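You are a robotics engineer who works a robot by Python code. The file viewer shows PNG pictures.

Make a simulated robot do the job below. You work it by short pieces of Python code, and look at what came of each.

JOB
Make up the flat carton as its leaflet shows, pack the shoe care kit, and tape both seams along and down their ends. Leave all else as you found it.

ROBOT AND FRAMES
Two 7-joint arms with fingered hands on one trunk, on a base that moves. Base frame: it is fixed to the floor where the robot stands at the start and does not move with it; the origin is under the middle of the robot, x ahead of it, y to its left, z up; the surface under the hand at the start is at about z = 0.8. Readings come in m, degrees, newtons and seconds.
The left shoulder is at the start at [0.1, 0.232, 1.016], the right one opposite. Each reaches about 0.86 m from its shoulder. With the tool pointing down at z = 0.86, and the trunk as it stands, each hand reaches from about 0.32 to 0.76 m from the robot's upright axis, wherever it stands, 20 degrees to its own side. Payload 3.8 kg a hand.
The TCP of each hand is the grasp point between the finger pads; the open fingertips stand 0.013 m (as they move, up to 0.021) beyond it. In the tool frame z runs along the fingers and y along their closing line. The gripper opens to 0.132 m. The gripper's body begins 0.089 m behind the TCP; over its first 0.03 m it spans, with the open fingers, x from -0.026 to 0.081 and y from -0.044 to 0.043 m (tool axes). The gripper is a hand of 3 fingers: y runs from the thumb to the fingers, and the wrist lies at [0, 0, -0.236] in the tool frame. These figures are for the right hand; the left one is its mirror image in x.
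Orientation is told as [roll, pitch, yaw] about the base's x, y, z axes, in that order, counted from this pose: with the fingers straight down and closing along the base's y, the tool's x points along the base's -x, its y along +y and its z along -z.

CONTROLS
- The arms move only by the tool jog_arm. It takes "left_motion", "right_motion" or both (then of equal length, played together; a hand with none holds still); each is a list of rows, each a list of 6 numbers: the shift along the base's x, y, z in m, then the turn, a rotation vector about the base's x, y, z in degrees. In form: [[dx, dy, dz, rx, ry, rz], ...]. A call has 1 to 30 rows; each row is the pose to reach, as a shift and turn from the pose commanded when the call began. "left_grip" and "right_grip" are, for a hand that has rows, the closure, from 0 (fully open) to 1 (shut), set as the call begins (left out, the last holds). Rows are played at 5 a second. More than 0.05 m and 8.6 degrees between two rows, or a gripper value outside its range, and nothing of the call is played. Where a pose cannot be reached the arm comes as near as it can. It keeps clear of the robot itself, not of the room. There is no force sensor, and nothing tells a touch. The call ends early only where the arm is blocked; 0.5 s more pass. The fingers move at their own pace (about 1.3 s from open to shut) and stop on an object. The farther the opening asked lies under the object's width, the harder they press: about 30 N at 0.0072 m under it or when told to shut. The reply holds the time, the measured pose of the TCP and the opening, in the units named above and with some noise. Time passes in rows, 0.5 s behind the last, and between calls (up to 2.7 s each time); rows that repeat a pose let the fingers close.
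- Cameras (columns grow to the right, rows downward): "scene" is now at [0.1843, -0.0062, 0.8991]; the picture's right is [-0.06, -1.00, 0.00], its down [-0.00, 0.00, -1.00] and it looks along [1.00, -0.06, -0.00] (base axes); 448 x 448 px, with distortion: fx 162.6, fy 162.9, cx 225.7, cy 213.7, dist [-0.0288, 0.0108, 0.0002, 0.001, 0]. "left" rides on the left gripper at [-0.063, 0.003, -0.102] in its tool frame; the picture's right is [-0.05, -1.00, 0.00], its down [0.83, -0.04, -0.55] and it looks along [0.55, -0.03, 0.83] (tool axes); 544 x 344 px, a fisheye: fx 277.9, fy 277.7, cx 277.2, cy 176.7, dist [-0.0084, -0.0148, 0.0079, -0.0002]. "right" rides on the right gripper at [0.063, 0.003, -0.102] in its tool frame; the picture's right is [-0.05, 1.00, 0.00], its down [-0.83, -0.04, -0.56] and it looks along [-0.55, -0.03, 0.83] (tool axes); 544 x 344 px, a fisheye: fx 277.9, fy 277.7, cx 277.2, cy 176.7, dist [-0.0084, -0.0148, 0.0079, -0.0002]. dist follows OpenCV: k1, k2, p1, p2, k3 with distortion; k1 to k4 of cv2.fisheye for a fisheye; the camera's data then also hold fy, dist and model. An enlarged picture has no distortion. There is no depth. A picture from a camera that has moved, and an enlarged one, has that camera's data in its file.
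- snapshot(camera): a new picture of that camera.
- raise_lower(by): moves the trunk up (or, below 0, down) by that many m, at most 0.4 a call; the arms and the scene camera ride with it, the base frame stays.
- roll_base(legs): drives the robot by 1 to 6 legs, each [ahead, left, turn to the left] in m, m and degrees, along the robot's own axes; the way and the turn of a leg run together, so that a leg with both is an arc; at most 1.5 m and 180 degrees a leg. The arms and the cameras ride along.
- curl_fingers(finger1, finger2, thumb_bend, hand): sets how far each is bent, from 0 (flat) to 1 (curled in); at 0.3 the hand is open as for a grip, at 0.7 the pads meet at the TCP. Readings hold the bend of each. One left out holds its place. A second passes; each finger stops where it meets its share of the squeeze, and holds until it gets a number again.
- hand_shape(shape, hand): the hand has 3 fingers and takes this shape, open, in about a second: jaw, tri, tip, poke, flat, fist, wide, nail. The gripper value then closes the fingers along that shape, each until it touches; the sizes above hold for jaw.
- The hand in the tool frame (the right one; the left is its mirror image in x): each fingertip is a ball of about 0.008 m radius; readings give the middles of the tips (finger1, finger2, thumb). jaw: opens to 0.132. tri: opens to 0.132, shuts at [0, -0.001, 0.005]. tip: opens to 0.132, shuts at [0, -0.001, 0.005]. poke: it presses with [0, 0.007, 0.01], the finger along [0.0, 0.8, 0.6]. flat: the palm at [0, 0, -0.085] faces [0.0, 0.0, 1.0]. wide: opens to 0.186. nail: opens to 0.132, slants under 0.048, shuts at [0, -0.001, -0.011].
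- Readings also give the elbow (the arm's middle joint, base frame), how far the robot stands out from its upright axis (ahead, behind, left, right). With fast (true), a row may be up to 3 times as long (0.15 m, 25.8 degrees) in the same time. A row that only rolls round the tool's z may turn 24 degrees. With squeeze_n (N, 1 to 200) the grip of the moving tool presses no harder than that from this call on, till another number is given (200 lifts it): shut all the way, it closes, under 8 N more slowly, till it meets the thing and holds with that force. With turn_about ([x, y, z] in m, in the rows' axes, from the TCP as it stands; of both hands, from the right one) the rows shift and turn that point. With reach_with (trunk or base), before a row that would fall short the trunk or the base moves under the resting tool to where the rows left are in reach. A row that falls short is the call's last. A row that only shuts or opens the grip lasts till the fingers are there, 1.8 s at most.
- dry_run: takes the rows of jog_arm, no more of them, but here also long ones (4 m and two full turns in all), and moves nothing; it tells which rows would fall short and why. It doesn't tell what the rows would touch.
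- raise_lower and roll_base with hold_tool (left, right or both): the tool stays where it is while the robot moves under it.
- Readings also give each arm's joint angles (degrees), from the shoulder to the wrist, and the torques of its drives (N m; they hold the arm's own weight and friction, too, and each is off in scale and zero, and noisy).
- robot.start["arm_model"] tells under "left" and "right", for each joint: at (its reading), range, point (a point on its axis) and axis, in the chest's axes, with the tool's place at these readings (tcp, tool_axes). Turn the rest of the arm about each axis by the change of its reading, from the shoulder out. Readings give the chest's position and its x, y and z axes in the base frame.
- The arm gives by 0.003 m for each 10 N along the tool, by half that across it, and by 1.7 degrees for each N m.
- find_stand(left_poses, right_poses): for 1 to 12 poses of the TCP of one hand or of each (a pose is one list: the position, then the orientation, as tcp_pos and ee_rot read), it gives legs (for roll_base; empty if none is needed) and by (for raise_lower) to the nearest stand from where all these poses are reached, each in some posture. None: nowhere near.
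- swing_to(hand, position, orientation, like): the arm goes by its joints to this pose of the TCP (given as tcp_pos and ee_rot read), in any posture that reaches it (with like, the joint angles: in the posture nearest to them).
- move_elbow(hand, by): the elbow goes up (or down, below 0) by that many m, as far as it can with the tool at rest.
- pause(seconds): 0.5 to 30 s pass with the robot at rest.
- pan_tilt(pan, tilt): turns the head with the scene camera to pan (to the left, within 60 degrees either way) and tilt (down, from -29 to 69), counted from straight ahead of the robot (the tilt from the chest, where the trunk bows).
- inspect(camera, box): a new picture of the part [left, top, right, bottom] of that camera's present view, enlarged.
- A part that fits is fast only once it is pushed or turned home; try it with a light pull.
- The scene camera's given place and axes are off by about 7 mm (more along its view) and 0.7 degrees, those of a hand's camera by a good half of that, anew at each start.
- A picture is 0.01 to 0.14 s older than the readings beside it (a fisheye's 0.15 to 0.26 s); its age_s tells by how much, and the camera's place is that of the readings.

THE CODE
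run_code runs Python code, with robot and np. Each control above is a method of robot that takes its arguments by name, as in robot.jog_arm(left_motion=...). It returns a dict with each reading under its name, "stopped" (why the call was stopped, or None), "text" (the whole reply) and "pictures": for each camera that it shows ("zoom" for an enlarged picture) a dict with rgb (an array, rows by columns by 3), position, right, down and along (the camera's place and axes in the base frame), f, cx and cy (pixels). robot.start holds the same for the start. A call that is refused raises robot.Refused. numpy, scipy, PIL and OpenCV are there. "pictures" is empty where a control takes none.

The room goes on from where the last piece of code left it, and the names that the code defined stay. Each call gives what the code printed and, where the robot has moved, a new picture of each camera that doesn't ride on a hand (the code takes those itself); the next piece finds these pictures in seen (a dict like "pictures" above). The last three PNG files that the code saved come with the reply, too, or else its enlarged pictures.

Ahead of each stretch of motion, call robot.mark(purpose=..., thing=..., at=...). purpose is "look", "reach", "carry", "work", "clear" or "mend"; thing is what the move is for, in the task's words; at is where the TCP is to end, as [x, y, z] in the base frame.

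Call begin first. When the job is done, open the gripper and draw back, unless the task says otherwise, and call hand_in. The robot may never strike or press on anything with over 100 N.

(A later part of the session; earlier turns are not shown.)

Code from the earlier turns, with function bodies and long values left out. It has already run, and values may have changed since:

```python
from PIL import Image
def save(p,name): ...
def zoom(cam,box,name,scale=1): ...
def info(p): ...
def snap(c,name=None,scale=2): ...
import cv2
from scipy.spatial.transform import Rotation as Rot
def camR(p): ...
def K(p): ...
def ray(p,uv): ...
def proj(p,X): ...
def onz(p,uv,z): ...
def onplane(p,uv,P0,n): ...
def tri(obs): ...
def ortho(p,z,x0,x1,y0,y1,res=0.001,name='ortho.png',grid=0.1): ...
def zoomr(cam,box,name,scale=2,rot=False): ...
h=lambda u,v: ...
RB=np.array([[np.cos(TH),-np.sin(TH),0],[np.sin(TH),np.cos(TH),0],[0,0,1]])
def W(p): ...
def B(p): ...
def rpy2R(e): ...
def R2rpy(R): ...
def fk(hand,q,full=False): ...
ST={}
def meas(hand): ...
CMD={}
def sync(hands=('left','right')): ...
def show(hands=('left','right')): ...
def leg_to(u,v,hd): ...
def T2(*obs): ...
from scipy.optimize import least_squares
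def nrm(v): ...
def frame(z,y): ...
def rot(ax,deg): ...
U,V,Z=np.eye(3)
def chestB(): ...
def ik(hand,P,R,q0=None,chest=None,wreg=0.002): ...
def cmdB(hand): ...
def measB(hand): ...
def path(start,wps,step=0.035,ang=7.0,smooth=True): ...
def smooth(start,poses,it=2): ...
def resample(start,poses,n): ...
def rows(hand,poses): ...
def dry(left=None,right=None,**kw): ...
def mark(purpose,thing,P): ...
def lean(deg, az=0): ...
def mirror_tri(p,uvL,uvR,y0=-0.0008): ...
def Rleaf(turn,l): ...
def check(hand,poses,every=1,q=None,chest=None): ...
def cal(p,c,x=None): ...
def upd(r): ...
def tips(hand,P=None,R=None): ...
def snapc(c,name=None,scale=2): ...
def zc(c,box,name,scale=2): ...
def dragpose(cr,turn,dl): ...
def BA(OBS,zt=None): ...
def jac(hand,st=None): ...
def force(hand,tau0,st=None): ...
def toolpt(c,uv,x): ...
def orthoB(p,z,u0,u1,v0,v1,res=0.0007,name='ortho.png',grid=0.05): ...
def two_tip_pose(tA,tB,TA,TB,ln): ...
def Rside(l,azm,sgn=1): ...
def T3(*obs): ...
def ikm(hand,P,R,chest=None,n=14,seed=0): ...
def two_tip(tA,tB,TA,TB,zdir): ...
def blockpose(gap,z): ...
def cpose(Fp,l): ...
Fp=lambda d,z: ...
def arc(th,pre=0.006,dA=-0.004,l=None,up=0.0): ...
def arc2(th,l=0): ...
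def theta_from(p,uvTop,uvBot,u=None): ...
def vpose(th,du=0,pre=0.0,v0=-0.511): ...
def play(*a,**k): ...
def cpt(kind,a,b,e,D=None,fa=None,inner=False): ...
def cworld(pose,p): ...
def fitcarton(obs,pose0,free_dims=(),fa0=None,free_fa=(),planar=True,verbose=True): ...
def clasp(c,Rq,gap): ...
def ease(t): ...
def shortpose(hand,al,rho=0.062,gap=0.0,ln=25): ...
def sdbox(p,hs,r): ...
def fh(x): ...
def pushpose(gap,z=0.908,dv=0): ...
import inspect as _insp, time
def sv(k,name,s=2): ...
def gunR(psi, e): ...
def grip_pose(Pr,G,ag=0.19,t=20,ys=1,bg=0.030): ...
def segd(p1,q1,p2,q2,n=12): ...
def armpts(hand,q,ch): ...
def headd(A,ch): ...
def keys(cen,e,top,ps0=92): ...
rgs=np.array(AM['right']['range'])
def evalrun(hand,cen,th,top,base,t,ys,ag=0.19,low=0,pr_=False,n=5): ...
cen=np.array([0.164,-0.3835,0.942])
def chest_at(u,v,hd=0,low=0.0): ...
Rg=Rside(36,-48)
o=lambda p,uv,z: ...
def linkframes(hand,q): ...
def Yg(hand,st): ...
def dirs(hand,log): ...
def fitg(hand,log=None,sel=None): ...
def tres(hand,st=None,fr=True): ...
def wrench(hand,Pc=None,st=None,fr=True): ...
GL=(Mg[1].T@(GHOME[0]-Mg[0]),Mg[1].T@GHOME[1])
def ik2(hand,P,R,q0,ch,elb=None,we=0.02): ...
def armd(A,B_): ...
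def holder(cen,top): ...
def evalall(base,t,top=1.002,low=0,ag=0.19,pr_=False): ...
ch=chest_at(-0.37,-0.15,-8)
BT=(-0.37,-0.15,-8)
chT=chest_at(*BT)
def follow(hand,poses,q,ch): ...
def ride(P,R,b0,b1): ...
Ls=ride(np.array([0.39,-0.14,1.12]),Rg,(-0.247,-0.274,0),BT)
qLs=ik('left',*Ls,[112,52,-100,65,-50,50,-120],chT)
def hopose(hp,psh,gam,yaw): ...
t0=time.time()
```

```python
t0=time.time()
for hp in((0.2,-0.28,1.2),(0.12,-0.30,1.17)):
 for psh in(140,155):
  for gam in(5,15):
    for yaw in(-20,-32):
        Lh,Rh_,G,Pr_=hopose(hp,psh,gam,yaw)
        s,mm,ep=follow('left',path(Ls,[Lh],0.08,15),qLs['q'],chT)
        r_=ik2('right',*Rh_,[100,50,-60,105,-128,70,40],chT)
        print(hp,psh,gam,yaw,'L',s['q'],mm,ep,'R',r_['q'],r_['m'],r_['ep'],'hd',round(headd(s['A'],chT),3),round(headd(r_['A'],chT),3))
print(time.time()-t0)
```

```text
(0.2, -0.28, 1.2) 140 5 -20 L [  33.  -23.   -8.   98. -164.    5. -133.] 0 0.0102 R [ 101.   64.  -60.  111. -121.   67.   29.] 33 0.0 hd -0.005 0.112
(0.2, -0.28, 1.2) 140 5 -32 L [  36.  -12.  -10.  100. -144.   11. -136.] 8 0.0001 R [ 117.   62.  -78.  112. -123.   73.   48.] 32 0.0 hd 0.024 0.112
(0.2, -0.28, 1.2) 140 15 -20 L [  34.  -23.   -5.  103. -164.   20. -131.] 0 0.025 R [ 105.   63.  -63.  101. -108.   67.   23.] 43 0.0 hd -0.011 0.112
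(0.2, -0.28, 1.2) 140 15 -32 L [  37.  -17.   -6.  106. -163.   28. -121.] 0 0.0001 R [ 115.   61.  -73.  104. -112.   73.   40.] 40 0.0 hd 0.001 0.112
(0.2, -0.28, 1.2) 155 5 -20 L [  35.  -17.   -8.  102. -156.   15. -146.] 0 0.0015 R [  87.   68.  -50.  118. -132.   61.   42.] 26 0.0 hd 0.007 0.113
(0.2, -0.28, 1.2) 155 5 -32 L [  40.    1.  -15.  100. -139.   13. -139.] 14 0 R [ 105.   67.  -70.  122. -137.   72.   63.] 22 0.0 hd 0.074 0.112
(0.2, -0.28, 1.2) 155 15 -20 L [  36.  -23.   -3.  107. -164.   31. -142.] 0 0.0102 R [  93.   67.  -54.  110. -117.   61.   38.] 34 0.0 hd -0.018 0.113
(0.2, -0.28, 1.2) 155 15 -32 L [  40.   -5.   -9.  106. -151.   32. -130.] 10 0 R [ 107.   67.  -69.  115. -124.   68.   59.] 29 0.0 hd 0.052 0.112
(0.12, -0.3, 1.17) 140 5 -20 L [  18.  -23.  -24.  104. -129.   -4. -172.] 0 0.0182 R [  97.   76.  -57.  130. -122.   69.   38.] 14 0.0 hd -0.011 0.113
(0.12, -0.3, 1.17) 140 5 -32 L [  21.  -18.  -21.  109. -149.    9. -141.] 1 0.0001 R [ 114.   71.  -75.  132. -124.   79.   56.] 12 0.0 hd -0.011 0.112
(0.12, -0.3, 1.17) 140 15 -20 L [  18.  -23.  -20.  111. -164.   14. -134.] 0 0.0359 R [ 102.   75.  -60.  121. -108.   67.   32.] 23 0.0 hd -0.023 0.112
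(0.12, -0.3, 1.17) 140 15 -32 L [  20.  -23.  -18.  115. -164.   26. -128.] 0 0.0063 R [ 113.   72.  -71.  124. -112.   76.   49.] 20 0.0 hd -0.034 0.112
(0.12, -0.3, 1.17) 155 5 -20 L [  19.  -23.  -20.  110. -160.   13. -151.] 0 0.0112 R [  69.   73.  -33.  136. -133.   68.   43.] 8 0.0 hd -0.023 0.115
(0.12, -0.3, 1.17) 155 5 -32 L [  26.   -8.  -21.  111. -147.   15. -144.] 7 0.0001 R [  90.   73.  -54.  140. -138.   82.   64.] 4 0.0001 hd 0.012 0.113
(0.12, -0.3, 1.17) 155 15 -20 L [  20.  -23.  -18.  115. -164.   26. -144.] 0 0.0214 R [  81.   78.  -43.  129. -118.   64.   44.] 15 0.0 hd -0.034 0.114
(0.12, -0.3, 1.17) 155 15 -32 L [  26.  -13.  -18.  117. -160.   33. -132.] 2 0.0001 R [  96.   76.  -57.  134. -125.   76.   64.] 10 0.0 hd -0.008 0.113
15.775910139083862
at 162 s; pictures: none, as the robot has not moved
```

```python
rs=np.random.RandomState(1); out=[]; t0=time.time()
while time.time()-t0<50:
    x=np.array([rs.uniform(0.16,0.30),rs.uniform(-0.22,0.0),rs.uniform(1.05,1.28),rs.uniform(125,165),rs.uniform(0,25),rs.uniform(-35,-5)])
    Lh,Rh_,G,Pr_=hopose(x[:3],*x[3:])
    s=ik2('left',*Lh,[45,20,-25,100,-125,20,-130],chT)
    if s['ep']>0.001 or s['m']<15: continue
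    r_=ik2('right',*Rh_,[100,50,-60,105,-128,70,40],chT)
    rr=G@np.array([0.11-0.19,0.045-0.035,0]); M=G.T@np.cross(rr,[0,0,-4.7])
    out.append((min(s['m'],r_['m']-r_['ep']*3000),x.round(2),s['q'],r_['q'],abs(M).round(2),round(min(headd(s['A'],chT),headd(r_['A'],chT)),3)))
out.sort(key=lambda o:-o[0])
for o_ in out[:14]: print(*o_)
```

```text
41.0 [ 2.7000e-01 -5.0000e-02  1.1600e+00  1.3343e+02  1.0400e+00 -2.5350e+01] [  30.   26.  -13.   99. -117.  -13. -126.] [ 126.   21.  -89.   75. -123.   67.   46.] [0.   0.01 0.22] 0.11
40.0 [ 2.5000e-01 -4.0000e-02  1.0900e+00  1.2574e+02  1.7500e+00 -2.0410e+01] [  23.   21.  -16.   98. -117.  -23. -127.] [ 123.   17.  -92.   76. -123.   65.   43.] [0.   0.01 0.18] 0.105
40.0 [ 3.0000e-01 -1.0000e-01  1.1700e+00  1.3042e+02  8.8900e+00 -3.4210e+01] [  38.   21.   -9.   95. -117.    3. -122.] [ 124.   17.  -84.   55. -113.   71.   31.] [0.01 0.06 0.21] 0.106
39 [ 2.8000e-01 -2.0000e-02  1.1600e+00  1.4685e+02  1.9970e+01 -2.6430e+01] [  31.   33.   -1.  105. -122.   20. -120.] [ 119.   19.  -79.   64. -115.   63.   47.] [0.02 0.13 0.27] 0.108
39.0 [ 2.300e-01 -6.000e-02  1.160e+00  1.433e+02  3.440e+00 -3.467e+01] [  33.   48.  -28.  104. -114.  -22. -115.] [ 129.   23.  -92.   88. -125.   76.   70.] [0.   0.02 0.27] 0.111
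39.0 [ 2.8000e-01 -9.0000e-02  1.1200e+00  1.2503e+02  5.6900e+00 -3.0640e+01] [  32.   20.  -14.   94. -115.  -11. -123.] [ 123.   16.  -88.   62. -116.   70.   33.] [0.   0.04 0.18] 0.104
38.0 [ 2.7000e-01 -3.0000e-02  1.2100e+00  1.4778e+02  4.0200e+00 -2.0990e+01] [  33.   29.   -4.  103. -123.    4. -128.] [ 125.   26.  -86.   78. -126.   58.   55.] [0.   0.03 0.29] 0.112
38 [  0.26  -0.17   1.15 139.88   8.88 -33.27] [  35.   15.  -14.   98. -124.    3. -129.] [ 119.   39.  -85.   92. -124.   71.   55.] [0.01 0.06 0.25] 0.112
38 [ 2.4000e-01 -6.0000e-02  1.1100e+00  1.4902e+02  2.0370e+01 -3.3380e+01] [  30.   48.  -21.  106. -113.    1. -118.] [ 118.   27.  -86.   85. -122.   68.   71.] [0.02 0.13 0.28] 0.112
37.0 [ 2.8000e-01 -6.0000e-02  1.1800e+00  1.3046e+02  1.5000e+00 -3.1360e+01] [  35.   32.  -17.   97. -112.  -14. -118.] [ 128.   14.  -88.   60. -118.   71.   38.] [0.   0.01 0.21] 0.102
37 [ 2.2000e-01 -1.0000e-02  1.0900e+00  1.3005e+02  3.3800e+00 -1.9830e+01] [  15.   23.  -11.  107. -119.  -17. -128.] [ 125.   17.  -91.   81. -124.   67.   51.] [0.   0.02 0.21] 0.105
36.0 [  0.27  -0.19   1.06 145.76  20.25 -34.62] [  36.   22.  -23.   91. -122.    3. -128.] [ 106.   42.  -84.   94. -128.   64.   62.] [0.02 0.13 0.27] 0.112
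36 [  0.24  -0.     1.23 138.37   2.22 -29.45] [  30.   37.   -5.  108. -113.   -2. -119.] [ 132.   14.  -83.   64. -118.   73.   46.] [0.   0.01 0.25] 0.104
35.7 [  0.29  -0.17   1.07 134.09   7.86 -29.76] [  39.   21.  -29.   82. -117.  -22. -126.] [ 113.   34.  -90.   85. -128.   63.   49.] [0.01 0.05 0.23] 0.112
at 162 s; pictures: none, as the robot has not moved
```

```python
lg_=leg_to(*BT); print(lg_)
Lh,Rh_,Gh,Prh=hopose((0.27,-0.10,1.14),130,3,-27)
mark('carry','tape gun',Lh[0])
r=upd(robot.roll_base(legs=[lg_])); sync(); show()
if not r['stopped']:
    r=upd(robot.raise_lower(by=ST['trunk travel left (down, up)'][1])); sync(); show()
L50=snapc('left','a.png')
```

```text
[-0.131491002103933, 0.11583013004124403, -8.2]
t 164.4 stopped: None | base uv [-0.374 -0.152] hd -7.8 chest [-0.322 -0.158  1.026]
  left P [ 0.3295 -0.1403  0.9541] z [ 0.33 -0.49 -0.81] y [ 0.83  0.56 -0.  ] w 0.0972 bend [0.41, 0.4, 0.41] q [120.1, 62.1, -68.4, 78.5, -80.8, 65.3, -93.6] elb [0.05 0.19 1.08] ('err', array([0., 0., 0.]))
  right P [-0.0406 -0.5853  0.9566] z [ 0.4   0.29 -0.87] y [ 0.84 -0.49  0.23] w 0.0209 bend [0.63, 0.64, 0.63] q [14.0, 79.2, 58.1, 121.9, 107.8, -100.6, 53.9] elb [-0.35 -0.72  0.97] ('err', array([0., 0., 0.]))
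t 166.9 stopped: None | base uv [-0.374 -0.152] hd -7.8 chest [-0.389 -0.149  1.184]
  left P [ 0.3323 -0.1393  1.1058] z [ 0.33 -0.48 -0.81] y [ 0.83  0.56 -0.  ] w 0.0972 bend [0.41, 0.4, 0.41] q [95.5, 40.7, -60.8, 49.8, -82.7, 69.2, -109.6] elb [0.   0.13 1.24] ('err', array([0., 0., 0.]))
  right P [-0.0386 -0.5844  1.1104] z [ 0.4   0.3  -0.87] y [ 0.85 -0.48  0.22] w 0.0209 bend [0.63, 0.64, 0.63] q [15.1, 85.2, 21.9, 112.1, 105.3, -90.2, 48.7] elb [-0.39 -0.72  1.17] ('err', array([0., 0., 0.]))
at 167 s; pictures: scene, a.png
```

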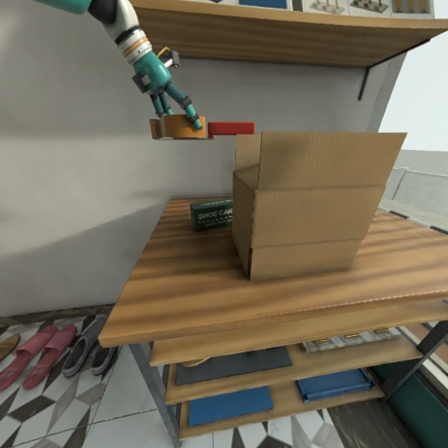

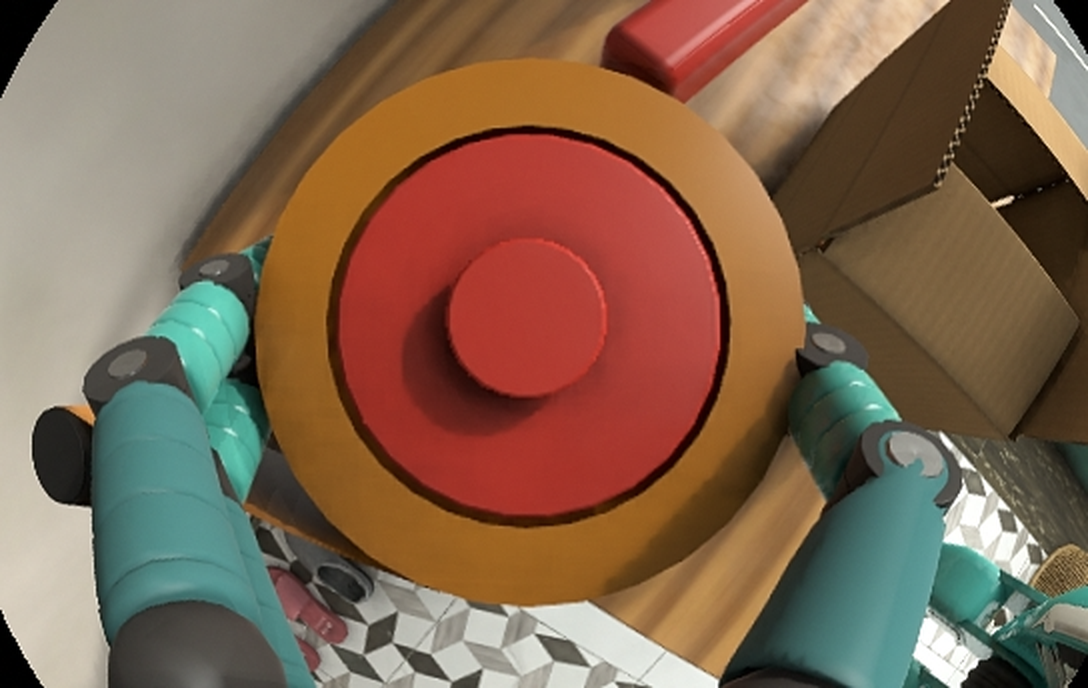

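```python
GP=np.array([[a_,b_,c_] for a_,b_ in[(-0.012,0),(0,-0.012),(0.0115,0.026),(0.1055,0.116),(0.0515,0.062),(0.1055,0.008),(0.067,0.1),(0.144,0.1),(0.18,0.075),(0.18,0.01)] for c_ in(-0.029,0.028)]+[[a_,0.035+b_,c_] for a_ in(0.2,0.25,0.296) for b_ in(-0.011,0.011) for c_ in(-0.0165,0.0165)])
def gunpts(P,R,Gt): return P+R@Gt[0]+GP@(R@Gt[1]).T
def boxd(X,lo,hi): return np.linalg.norm(np.maximum(0,np.maximum(np.array(lo)-X,X-np.array(hi))),axis=-1).min()
CB=([0.076,-0.508,0.8],[0.252,-0.259,1.086]); SH=([0.40,-0.95,1.345],[0.65,0.07,1.38])
pl_=path(cmdB('left'),[Lh],0.04,8.3); print(len(pl_))
print([round(boxd(gunpts(P,R,GL),*CB),3) for P,R in pl_],[round(boxd(gunpts(P,R,GL),*SH),3) for P,R in pl_])
check('left',pl_,3); dry(left=pl_)
Rpre=(Rh_[0]-Rh_[1][:,2]*0.09+Gh[:,0]*0.0-V*0.03,Rh_[1]); s=ik2('right',*Rpre,[126,21,-89,75,-123,67,46],chestB()); qpre=s['q']; print(Rpre[0],qpre,s['m'])
q0_=np.array(ST['right_joint angles'])
for t_ in np.linspace(0,1,11):
    A=armpts('right',q0_+(qpre-q0_)*t_,chestB()); print(round(t_,1),A['tcp'].round(2),A['wr'].round(2),A['el'].round(2),round(boxd(A['tcp'],*CB),3),round(headd(A,chestB()),3))
```

```text
12
[np.float64(0.076), np.float64(0.076), np.float64(0.077), np.float64(0.079), np.float64(0.083), np.float64(0.087), np.float64(0.093), np.float64(0.095), np.float64(0.099), np.float64(0.103), np.float64(0.109), np.float64(0.114)] [np.float64(0.205), np.float64(0.193), np.float64(0.177), np.float64(0.161), np.float64(0.147), np.float64(0.138), np.float64(0.134), np.float64(0.128), np.float64(0.126), np.float64(0.131), np.float64(0.14), np.float64(0.154)]
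0 [ 0.327 -0.136  1.109] {'q': array([  90.,   48.,  -59.,   64.,  -86.,   60., -102.]), 'ep': 0.0, 'er': 0.0, 'elb': array([-0.  ,  0.17,  1.22]), 'wr': array([ 0.23, -0.01,  1.28])}
3 [ 0.31  -0.126  1.118] {'q': array([  76.,   59.,  -54.,   91., -110.,   35.,  -77.]), 'ep': 0.0, 'er': 0.0, 'elb': array([-0.04,  0.25,  1.18]), 'wr': array([0.16, 0.02, 1.22])}
6 [ 0.293 -0.116  1.126] {'q': array([  51.,   49.,  -31.,  103., -152.,   28.,  -58.]), 'ep': 0.0, 'er': 0.0, 'elb': array([-0.08,  0.25,  1.05]), 'wr': array([0.11, 0.03, 1.14])}
9 [ 0.276 -0.106  1.135] {'q': array([  34.,   21.,  -10.,  102., -164.,   13.,  -79.]), 'ep': 0.0, 'er': 0.0, 'elb': array([-0.14,  0.15,  0.92]), 'wr': array([0.09, 0.01, 1.06])}
11 [ 0.265 -0.099  1.141] {'q': array([  31.,   10.,   -7.,   97., -164.,   -6.,  -88.]), 'ep': 0.0, 'er': 0.0, 'elb': array([-0.17,  0.1 ,  0.9 ]), 'wr': array([ 0.09, -0.01,  1.01])}
every row is in reach
left fingertips at the last pose, as now bent (base frame): [[0.619, 0.178, 1.157], [0.631, 0.173, 1.137], [0.585, 0.067, 1.151]]
[ 0.17974054 -0.1589979   1.26532238] [ 132.   36.  -88.   97. -115.   75.   48.] 38
0.0 [-0.04 -0.58  1.11] [-0.13 -0.66  1.32] [-0.39 -0.72  1.17] 0.14 0.118
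0.1 [ 0.07 -0.61  1.14] [-0.1  -0.64  1.3 ] [-0.35 -0.71  1.15] 0.118 0.117
0.2 [ 0.16 -0.61  1.21] [-0.07 -0.62  1.3 ] [-0.31 -0.7   1.14] 0.163 0.117
0.3 [ 0.21 -0.56  1.31] [-0.03 -0.57  1.3 ] [-0.26 -0.69  1.14] 0.227 0.116
0.4 [ 0.21 -0.46  1.39] [ 0.   -0.52  1.31] [-0.21 -0.66  1.16] 0.308 0.115
0.5 [ 0.17 -0.32  1.44] [ 0.02 -0.45  1.32] [-0.17 -0.64  1.18] 0.354 0.114
0.6 [ 0.12 -0.18  1.42] [ 0.03 -0.38  1.34] [-0.13 -0.6   1.22] 0.343 0.113
0.7 [ 0.07 -0.08  1.34] [ 0.02 -0.31  1.36] [-0.11 -0.56  1.26] 0.308 0.113
0.8 [ 0.07 -0.06  1.24] [ 0.01 -0.25  1.37] [-0.1  -0.52  1.31] 0.256 0.112
0.9 [ 0.12 -0.1   1.2 ] [-0.01 -0.19  1.38] [-0.11 -0.48  1.36] 0.202 0.112
1.0 [ 0.18 -0.15  1.26] [-0.03 -0.15  1.38] [-0.13 -0.43  1.41] 0.207 0.111
at 167 s; pictures: scene
```

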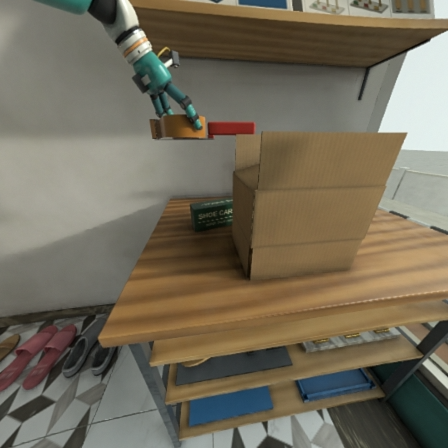

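```python
mark('carry','tape gun',Lh[0])
play(left=pl_)
Rpre=(Rh_[0]-Rh_[1][:,2]*0.11-V*0.15,Rh_[1]); s=ik2('right',*Rpre,[120,45,-80,100,-120,70,46],chestB()); qpre=s['q']; print(Rpre[0],qpre,s['m'])
q0_=np.array(ST['right_joint angles']); AL=armpts('left',np.array(ST['left_joint angles']),chestB()); gp=gunpts(*measB('left'),GL)
for t_ in np.linspace(0,1,11):
    A=armpts('right',q0_+(qpre-q0_)*t_,chestB()); print(round(t_,1),A['tcp'].round(2),round(boxd(A['tcp'],*CB),3),round(armd(A,AL),3),np.linalg.norm(gp-A['tcp'],axis=1).min().round(3))
S51=zc('scene',[100,30,300,230],'a.png')
L51=snapc('left','b.png')
```

```text
t 170.4 stopped: None | base uv [-0.374 -0.152] hd -7.8 chest [-0.39  -0.148  1.183]
  left P [ 0.2621 -0.0993  1.1462] z [ 0.76 -0.36  0.54] y [ 0.45  0.89 -0.04] w 0.0964 bend [0.41, 0.4, 0.41] q [31.1, 9.9, -6.3, 97.0, -164.9, -4.8, -88.0] elb [-0.17  0.1   0.9 ] ('err', array([-0.0031, -0.    ,  0.0052]))
[ 0.16222532 -0.27834921  1.27495546] [ 126.   57.  -85.  111. -117.   74.   42.] 33
0.0 [-0.04 -0.58  1.11] 0.141 0.385 0.5
0.1 [ 0.06 -0.61  1.15] 0.122 0.384 0.463
0.2 [ 0.14 -0.61  1.23] 0.176 0.384 0.419
0.3 [ 0.18 -0.56  1.33] 0.246 0.383 0.36
0.4 [ 0.17 -0.47  1.41] 0.322 0.371 0.288
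0.5 [ 0.14 -0.35  1.44] 0.356 0.323 0.219
0.6 [ 0.09 -0.23  1.41] 0.326 0.265 0.168
0.7 [ 0.06 -0.16  1.33] 0.264 0.179 0.156
0.8 [ 0.07 -0.16  1.25] 0.191 0.114 0.151
0.9 [ 0.12 -0.21  1.22] 0.141 0.115 0.121
1.0 [ 0.17 -0.28  1.27] 0.186 0.164 0.104
at 170 s; pictures: scene, a.png, b.png
```

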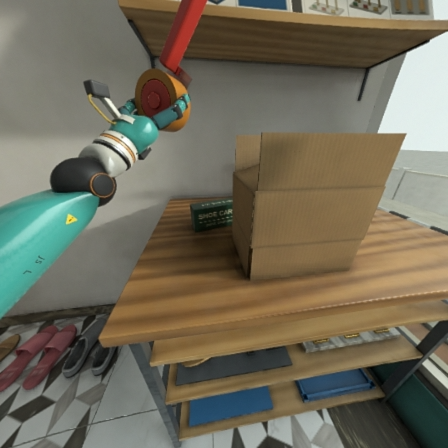

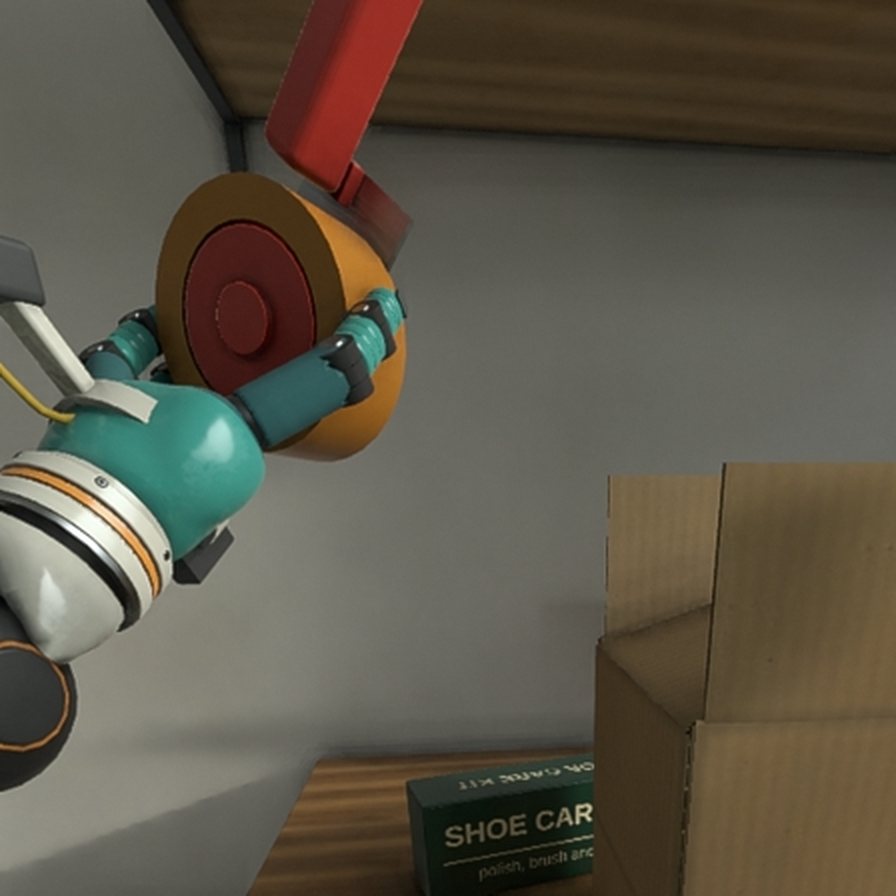

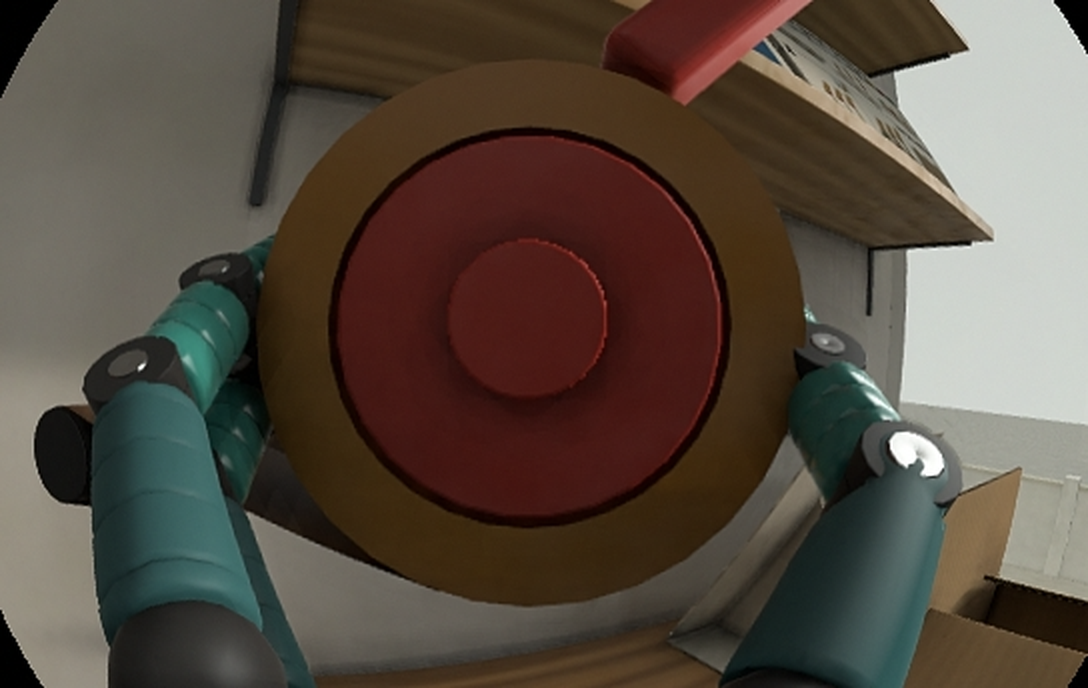

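```python
Rpre=(np.array([0.135,-0.285,1.28]),Rh_[1]); s=ik2('right',*Rpre,qpre,chestB()); qpre=s['q']; print(qpre)
mark('reach','tape gun handle',Rh_[0])
try:
    r=upd(robot.swing_to(hand='right',position=W(Rpre[0]).tolist(),orientation=list(map(float,R2rpy(RB@Rpre[1]))),like=[float(x) for x in qpre])); sync(['right']); show()
    R52=snapc('right','a.png')
except robot.Refused as e: print('refused',e)
```

```text
[ 128.   60.  -84.  117. -115.   75.   43.]
t 177.0 stopped: None | base uv [-0.374 -0.152] hd -7.8 chest [-0.391 -0.149  1.183]
  left P [ 0.2621 -0.099   1.1462] z [ 0.76 -0.36  0.54] y [ 0.45  0.89 -0.04] w 0.0964 bend [0.41, 0.4, 0.41] q [31.3, 9.9, -6.2, 97.3, -164.9, -4.6, -88.0] elb [-0.17  0.1   0.9 ] ('err', array([-0.003 ,  0.0003,  0.0052]))
  right P [ 0.1351 -0.2844  1.2805] z [ 0.88 -0.03 -0.48] y [-0.38 -0.67 -0.64] w 0.021 bend [0.63, 0.64, 0.63] q [128.4, 60.2, -84.1, 116.8, -115.0, 75.6, 43.7] elb [-0.18 -0.55  1.4 ] ('err', array([0., 0., 0.]))
at 177 s; pictures: scene, a.png
```

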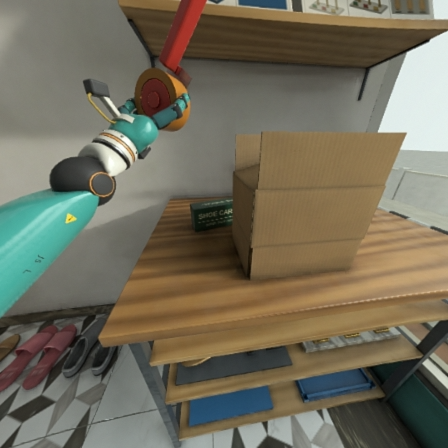

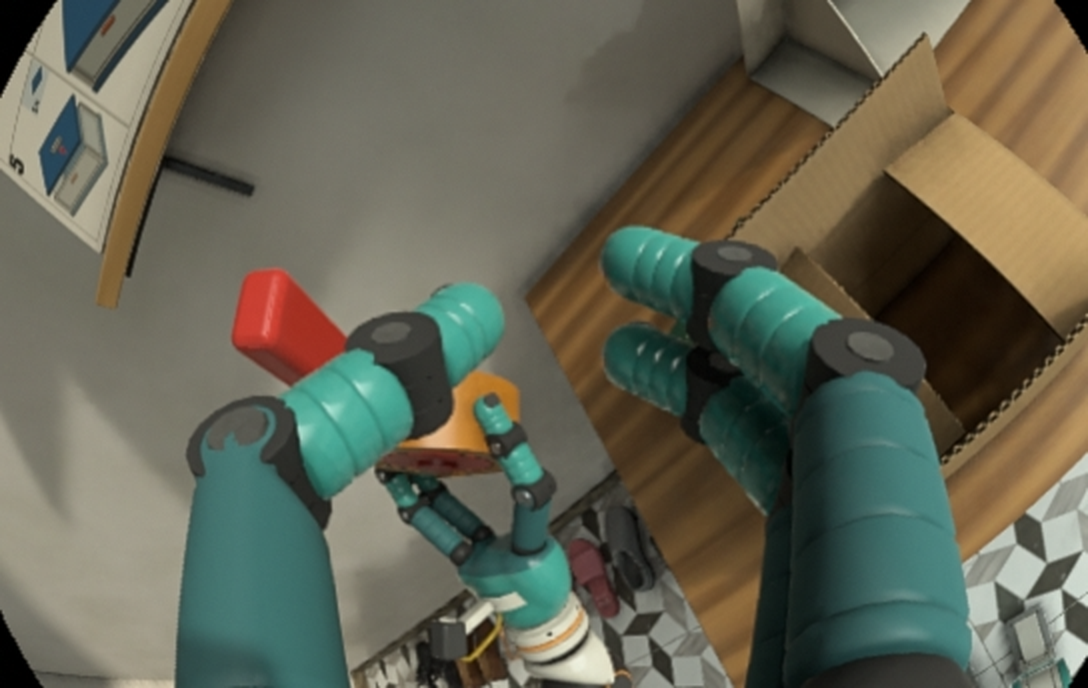

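```python
def gunlines():
    th=np.linspace(0,2*np.pi,37); L_=[]
    for c_ in(-0.025,0.025): L_.append(np.c_[0.012*np.cos(th),0.012*np.sin(th),np.full(37,c_)])
    for c_ in(-0.024,0.024): L_.append(np.c_[0.1055+0.054*np.cos(th),0.062+0.054*np.sin(th),np.full(37,c_)])
    L_.append(np.c_[0.1055+0.013*np.cos(th),0.062+0.013*np.sin(th),np.full(37,0.028)])
    L_.append(np.array([[0.02,0.016,0.024],[0.0115,0.0263,0.024],[0.0115,0.0263,-0.024]]))
    for b_ in(0.0245,0.0455):
        L_.append(np.array([[0.167,b_,-0.0165],[0.23,b_,-0.0165],[0.296,b_,-0.0165],[0.296,b_,0.0165],[0.23,b_,0.0165],[0.167,b_,0.0165],[0.167,b_,-0.0165]]))
    for a_ in(0.167,0.296):
        for c_ in(-0.0165,0.0165): L_.append(np.array([[a_,0.0245,c_],[a_,0.0455,c_]]))
    return L_
def overlay(p,lines,name,scale=2,col=(0,255,0)):
    im=np.ascontiguousarray(np.asarray(Image.fromarray(np.asarray(p['rgb']).astype('uint8')).resize((p['rgb'].shape[1]*scale,p['rgb'].shape[0]*scale),Image.BICUBIC)))
    im=im.copy()
    for L_ in lines:
        L_=np.concatenate([np.linspace(L_[i],L_[i+1],5) for i in range(len(L_)-1)]); Xw=W(L_)
        if ((Xw-p['position'])@np.array(p['along'])).min()<0.005: continue
        u=(proj(p,Xw)+0.5)*scale-0.5; cv2.polylines(im,[np.round(u*8).astype('int32')],False,col,1,cv2.LINE_AA,3)
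    Image.fromarray(im).save(name)
def gunw(Pr,G): return [Pr+L_@G.T for L_ in gunlines()]
def gun_in(hand,Gt):
    P,R=measB(hand); return P+R@Gt[0],R@Gt[1]
Prh,Gh=gun_in('left',GL)
Rh_=grip_pose(Prh+Gh[:,2]*0.004,Gh,0.192,35,1,0.035)
mid=(Rh_[0]-Rh_[1][:,2]*0.075,Rh_[1])
pr_=path(cmdB('right'),[(mid[0]-Rh_[1][:,2]*0.03-V*0.02,Rh_[1]),mid],0.04,8); pr_=smooth(cmdB('right'),pr_,1)
print([round(float(np.linalg.norm(gunpts(*measB('left'),GL)[:,None]-(P+np.array([[0,0.04,0],[0,-0.04,0],[0.063,0,-0.102],[0,-0.058,-0.05],[0,0.058,-0.05]])@R.T)[None],axis=2).min()),3) for P,R in pr_])
r=dry(right=pr_+path(mid,[Rh_],0.025,8))
overlay(R52,gunw(Prh,Gh),'a.png'); overlay(S51,gunw(Prh,Gh),'b.png')
```

```text
[0.061, 0.048, 0.056, 0.061, 0.059]
every row is in reach
right fingertips at the last pose, as now bent (base frame): [[0.599, 0.068, 1.221], [0.589, 0.085, 1.207], [0.603, 0.103, 1.239]]
at 177 s; pictures: scene, a.png, b.png
```

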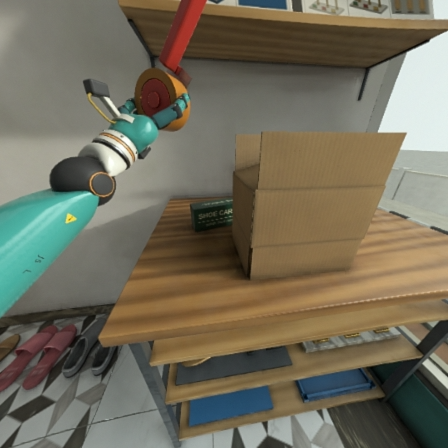

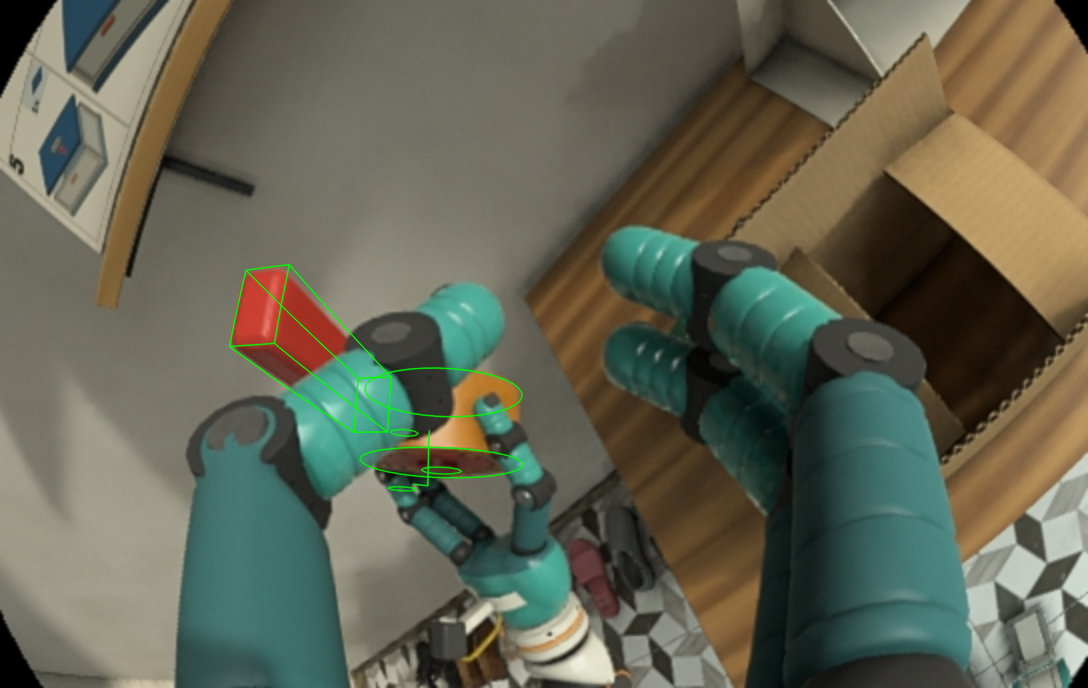

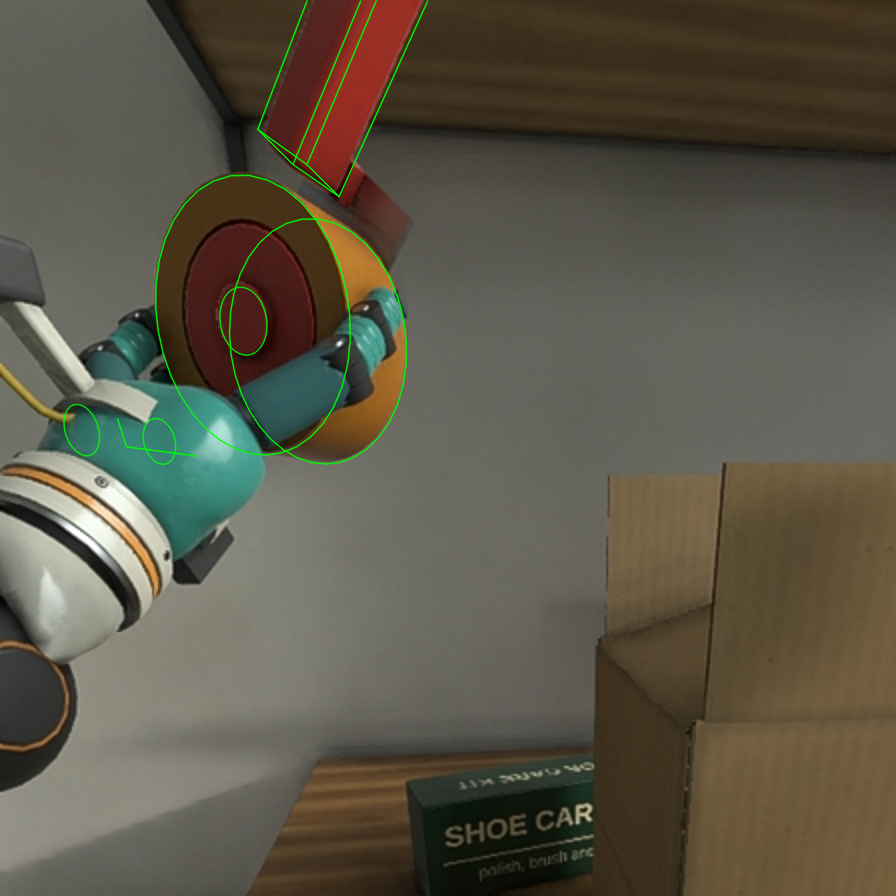

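```python
pr_=path(cmdB('right'),[(mid[0]-Rh_[1][:,2]*0.03-V*0.02,Rh_[1]),mid,(Rh_[0],Rh_[1],0.025)],0.04,8); pr_=smooth(cmdB('right'),pr_,1)
mark('reach','tape gun handle',Rh_[0])
play(right=pr_,rg=0.6); show(['left'])
R53=snapc('right','a.png'); S53=zc('scene',[100,0,260,160],'b.png'); L53=snapc('left','c.png')
Prh,Gh=gun_in('left',GL)
print((np.array(tips('right'))-CMD['right'][0]*0-Prh)@Gh, (measB('right')[0]-Prh)@Gh)
```

```text
t 179.1 stopped: None | base uv [-0.374 -0.152] hd -7.8 chest [-0.391 -0.148  1.185]
  right P [ 0.2502 -0.1305  1.2276] z [ 0.88 -0.03 -0.48] y [-0.38 -0.67 -0.64] w 0.0527 bend [0.54, 0.54, 0.54] q [123.6, 25.8, -87.8, 78.6, -121.1, 69.1, 41.8] elb [-0.1  -0.39  1.36] ('err', array([-0.0012,  0.0006, -0.0013]))
t 179.1 stopped: None | base uv [-0.374 -0.152] hd -7.8 chest [-0.391 -0.148  1.185]
  left P [ 0.2622 -0.099   1.1463] z [ 0.76 -0.36  0.54] y [ 0.45  0.89 -0.04] w 0.0964 bend [0.41, 0.4, 0.41] q [30.9, 9.9, -6.4, 96.6, -164.9, -5.0, -88.0] elb [-0.17  0.1   0.91] ('err', array([-0.0029,  0.0002,  0.0053]))
[[ 0.19772996  0.06999659 -0.00557433]
 [ 0.17884043  0.06948492  0.00841795]
 [ 0.1880754   0.00119154  0.00116541]] [0.19089484 0.03596747 0.00537786]
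at 179 s; pictures: scene, a.png, b.png, c.png
```

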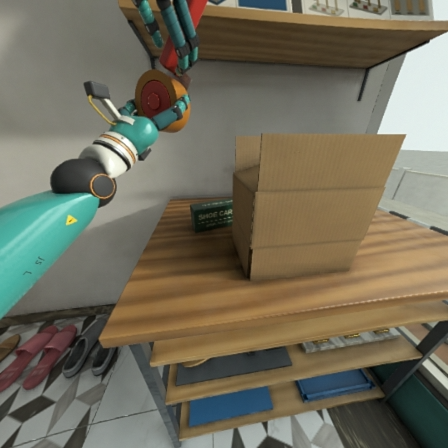

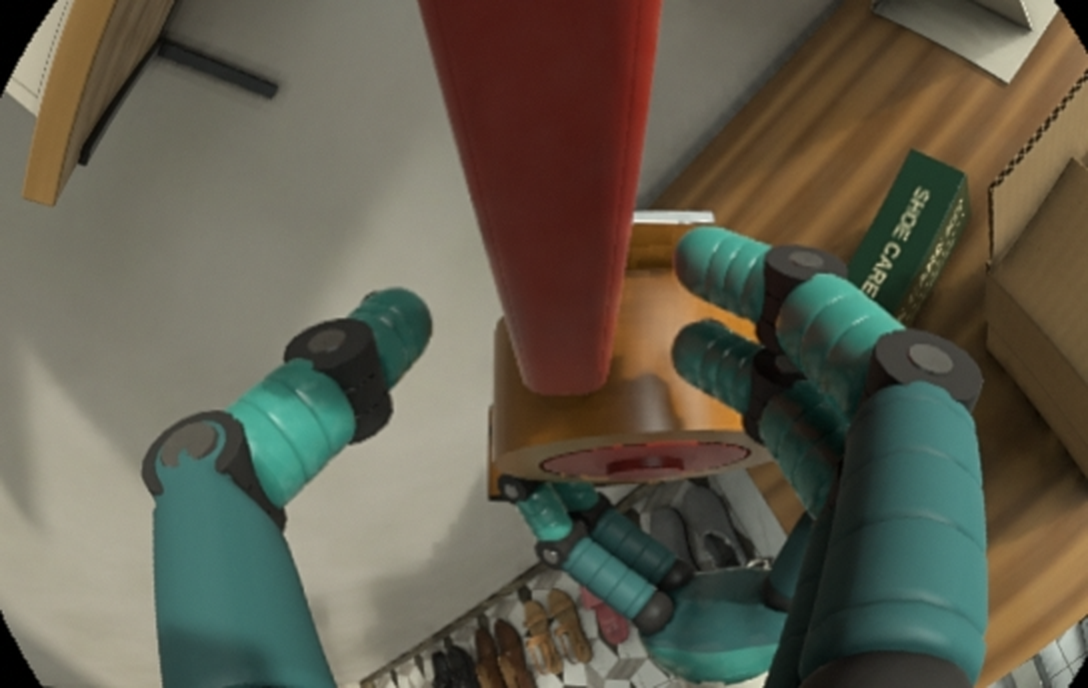

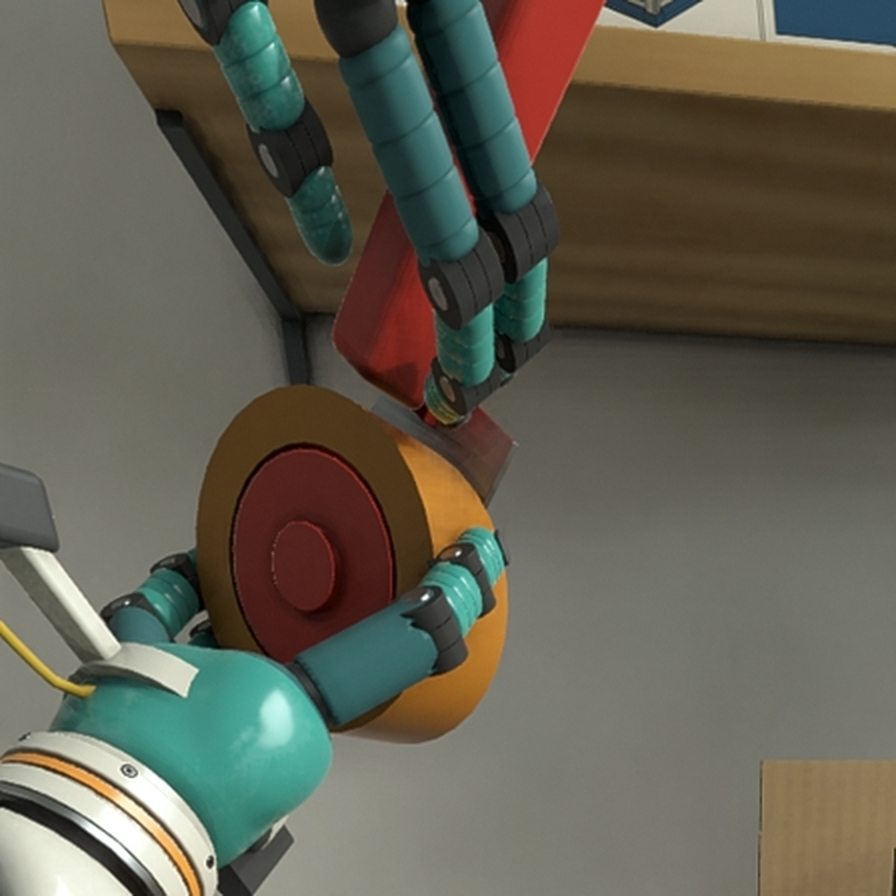

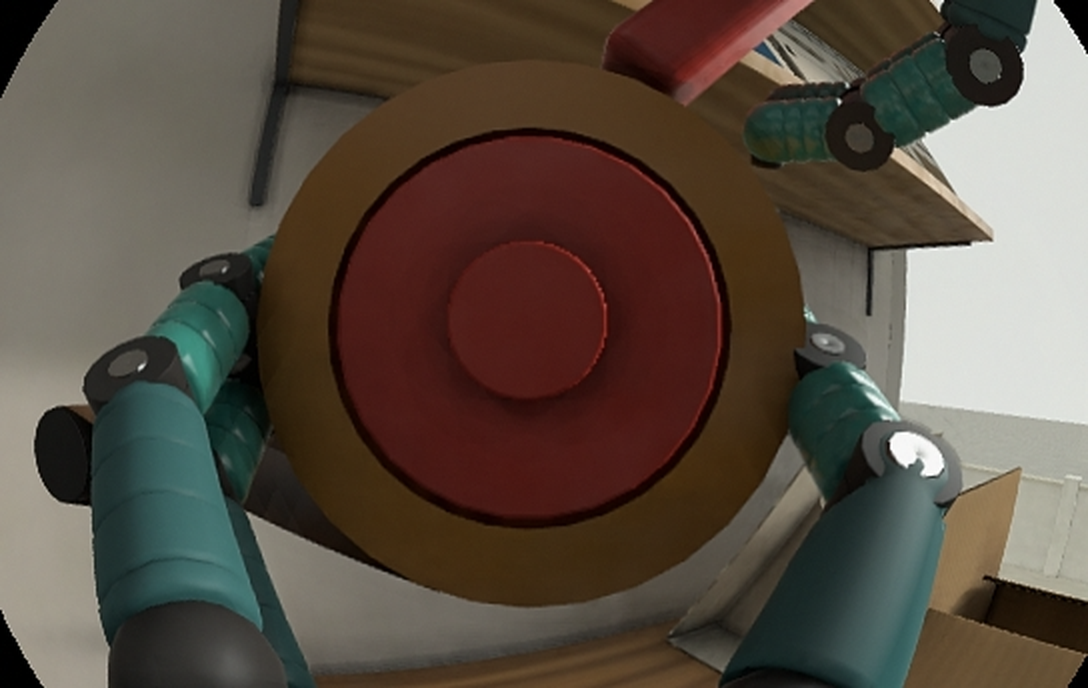

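```python
overlay(R53,gunw(Prh,Gh),'a.png'); overlay(L53,gunw(Prh,Gh),'b.png')
```

```text
at 179 s; pictures: a.png, b.png
```

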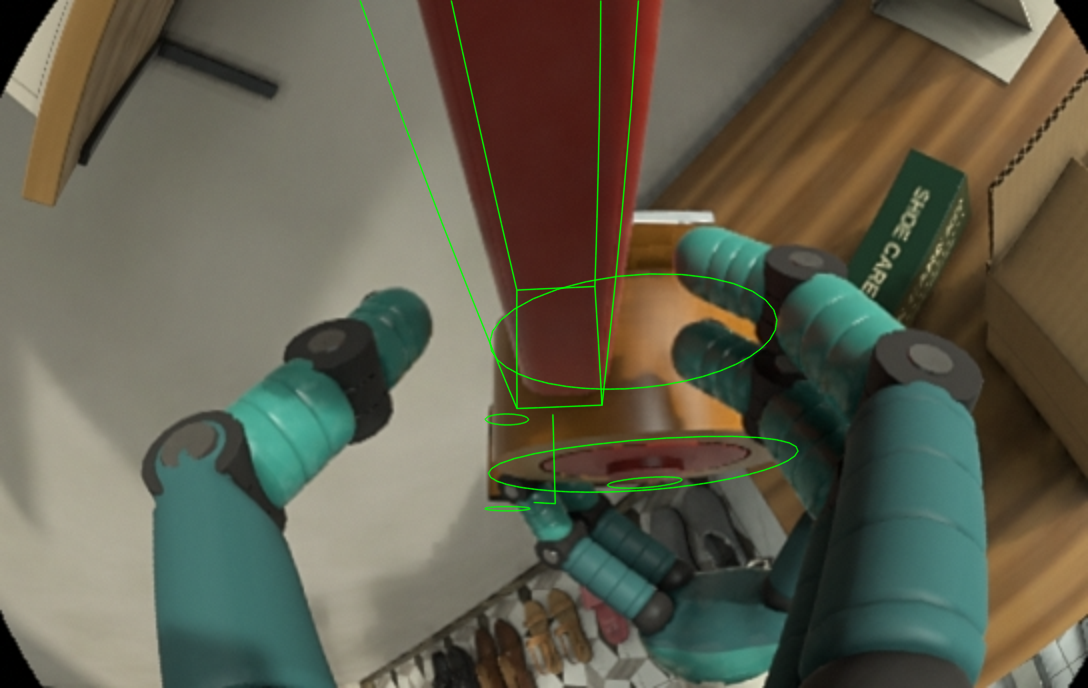

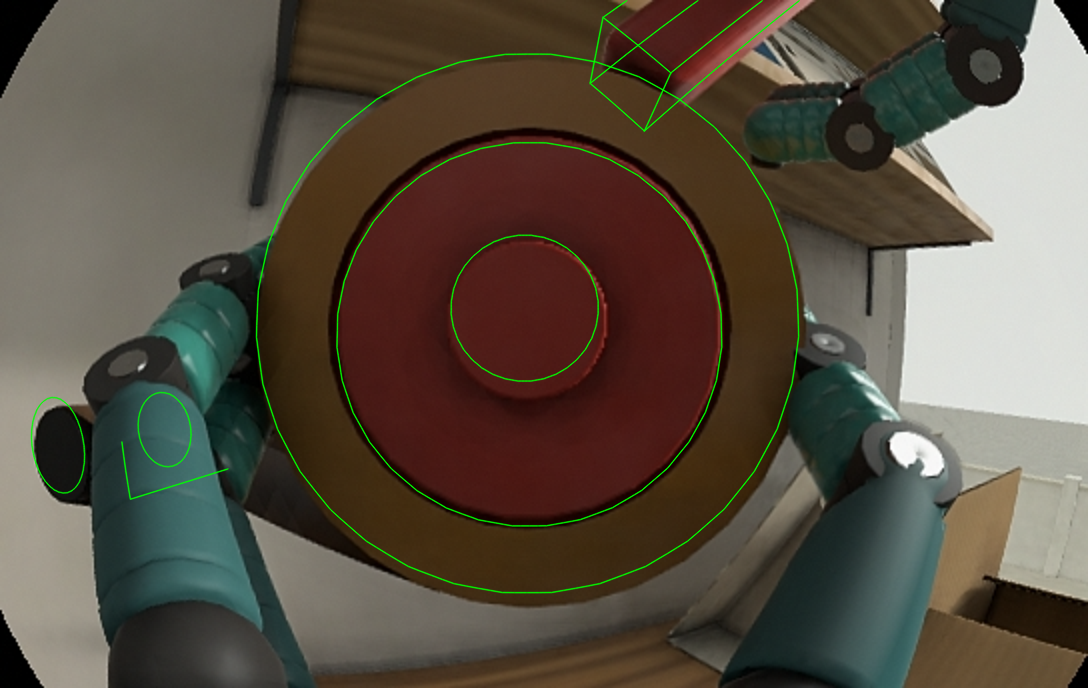

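```python
Pq=Rh_[0]-Gh[:,2]*0.0045+Gh[:,1]*0.0005
mark('reach','tape gun handle',Pq)
play(right=[(Pq,Rh_[1])],quiet=True)
play(right=[(Pq,Rh_[1])],rg=1.0,squeeze_n=200)
R54=snapc('right','a.png')
mark('clear','tape gun',cmdB('left')[0])
play(left=[cmdB('left')],lg=0.0); show(['right'])
R55=snapc('right','b.png'); L55=snapc('left','c.png')
```

```text
t 181.6 stopped: None | base uv [-0.374 -0.152] hd -7.8 chest [-0.391 -0.148  1.185]
  right P [ 0.2551 -0.1338  1.228 ] z [ 0.88 -0.03 -0.48] y [-0.38 -0.67 -0.64] w 0.0181 bend [0.65, 0.65, 0.65] q [123.3, 25.7, -87.9, 77.8, -121.3, 68.6, 41.3] elb [-0.09 -0.39  1.35] ('err', array([-0.0001, -0.0003, -0.0004]))
t 183.0 stopped: None | base uv [-0.374 -0.152] hd -7.8 chest [-0.391 -0.148  1.185]
  left P [ 0.2624 -0.0991  1.1462] z [ 0.76 -0.36  0.55] y [ 0.45  0.89 -0.04] w 0.1319 bend [0.3, 0.29, 0.3] q [31.0, 9.9, -6.4, 96.5, -164.8, -5.2, -87.9] elb [-0.16  0.1   0.9 ] ('err', array([-0.0027,  0.0001,  0.0052]))
t 183.0 stopped: None | base uv [-0.374 -0.152] hd -7.8 chest [-0.391 -0.148  1.185]
  right P [ 0.2543 -0.1338  1.2254] z [ 0.87 -0.03 -0.48] y [-0.38 -0.67 -0.64] w 0.0176 bend [0.65, 0.65, 0.65] q [123.3, 25.7, -88.0, 77.8, -121.2, 68.6, 41.2] elb [-0.09 -0.39  1.35] ('err', array([-0.0009, -0.0003, -0.003 ]))
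at 183 s; pictures: scene, a.png, b.png, c.png
```

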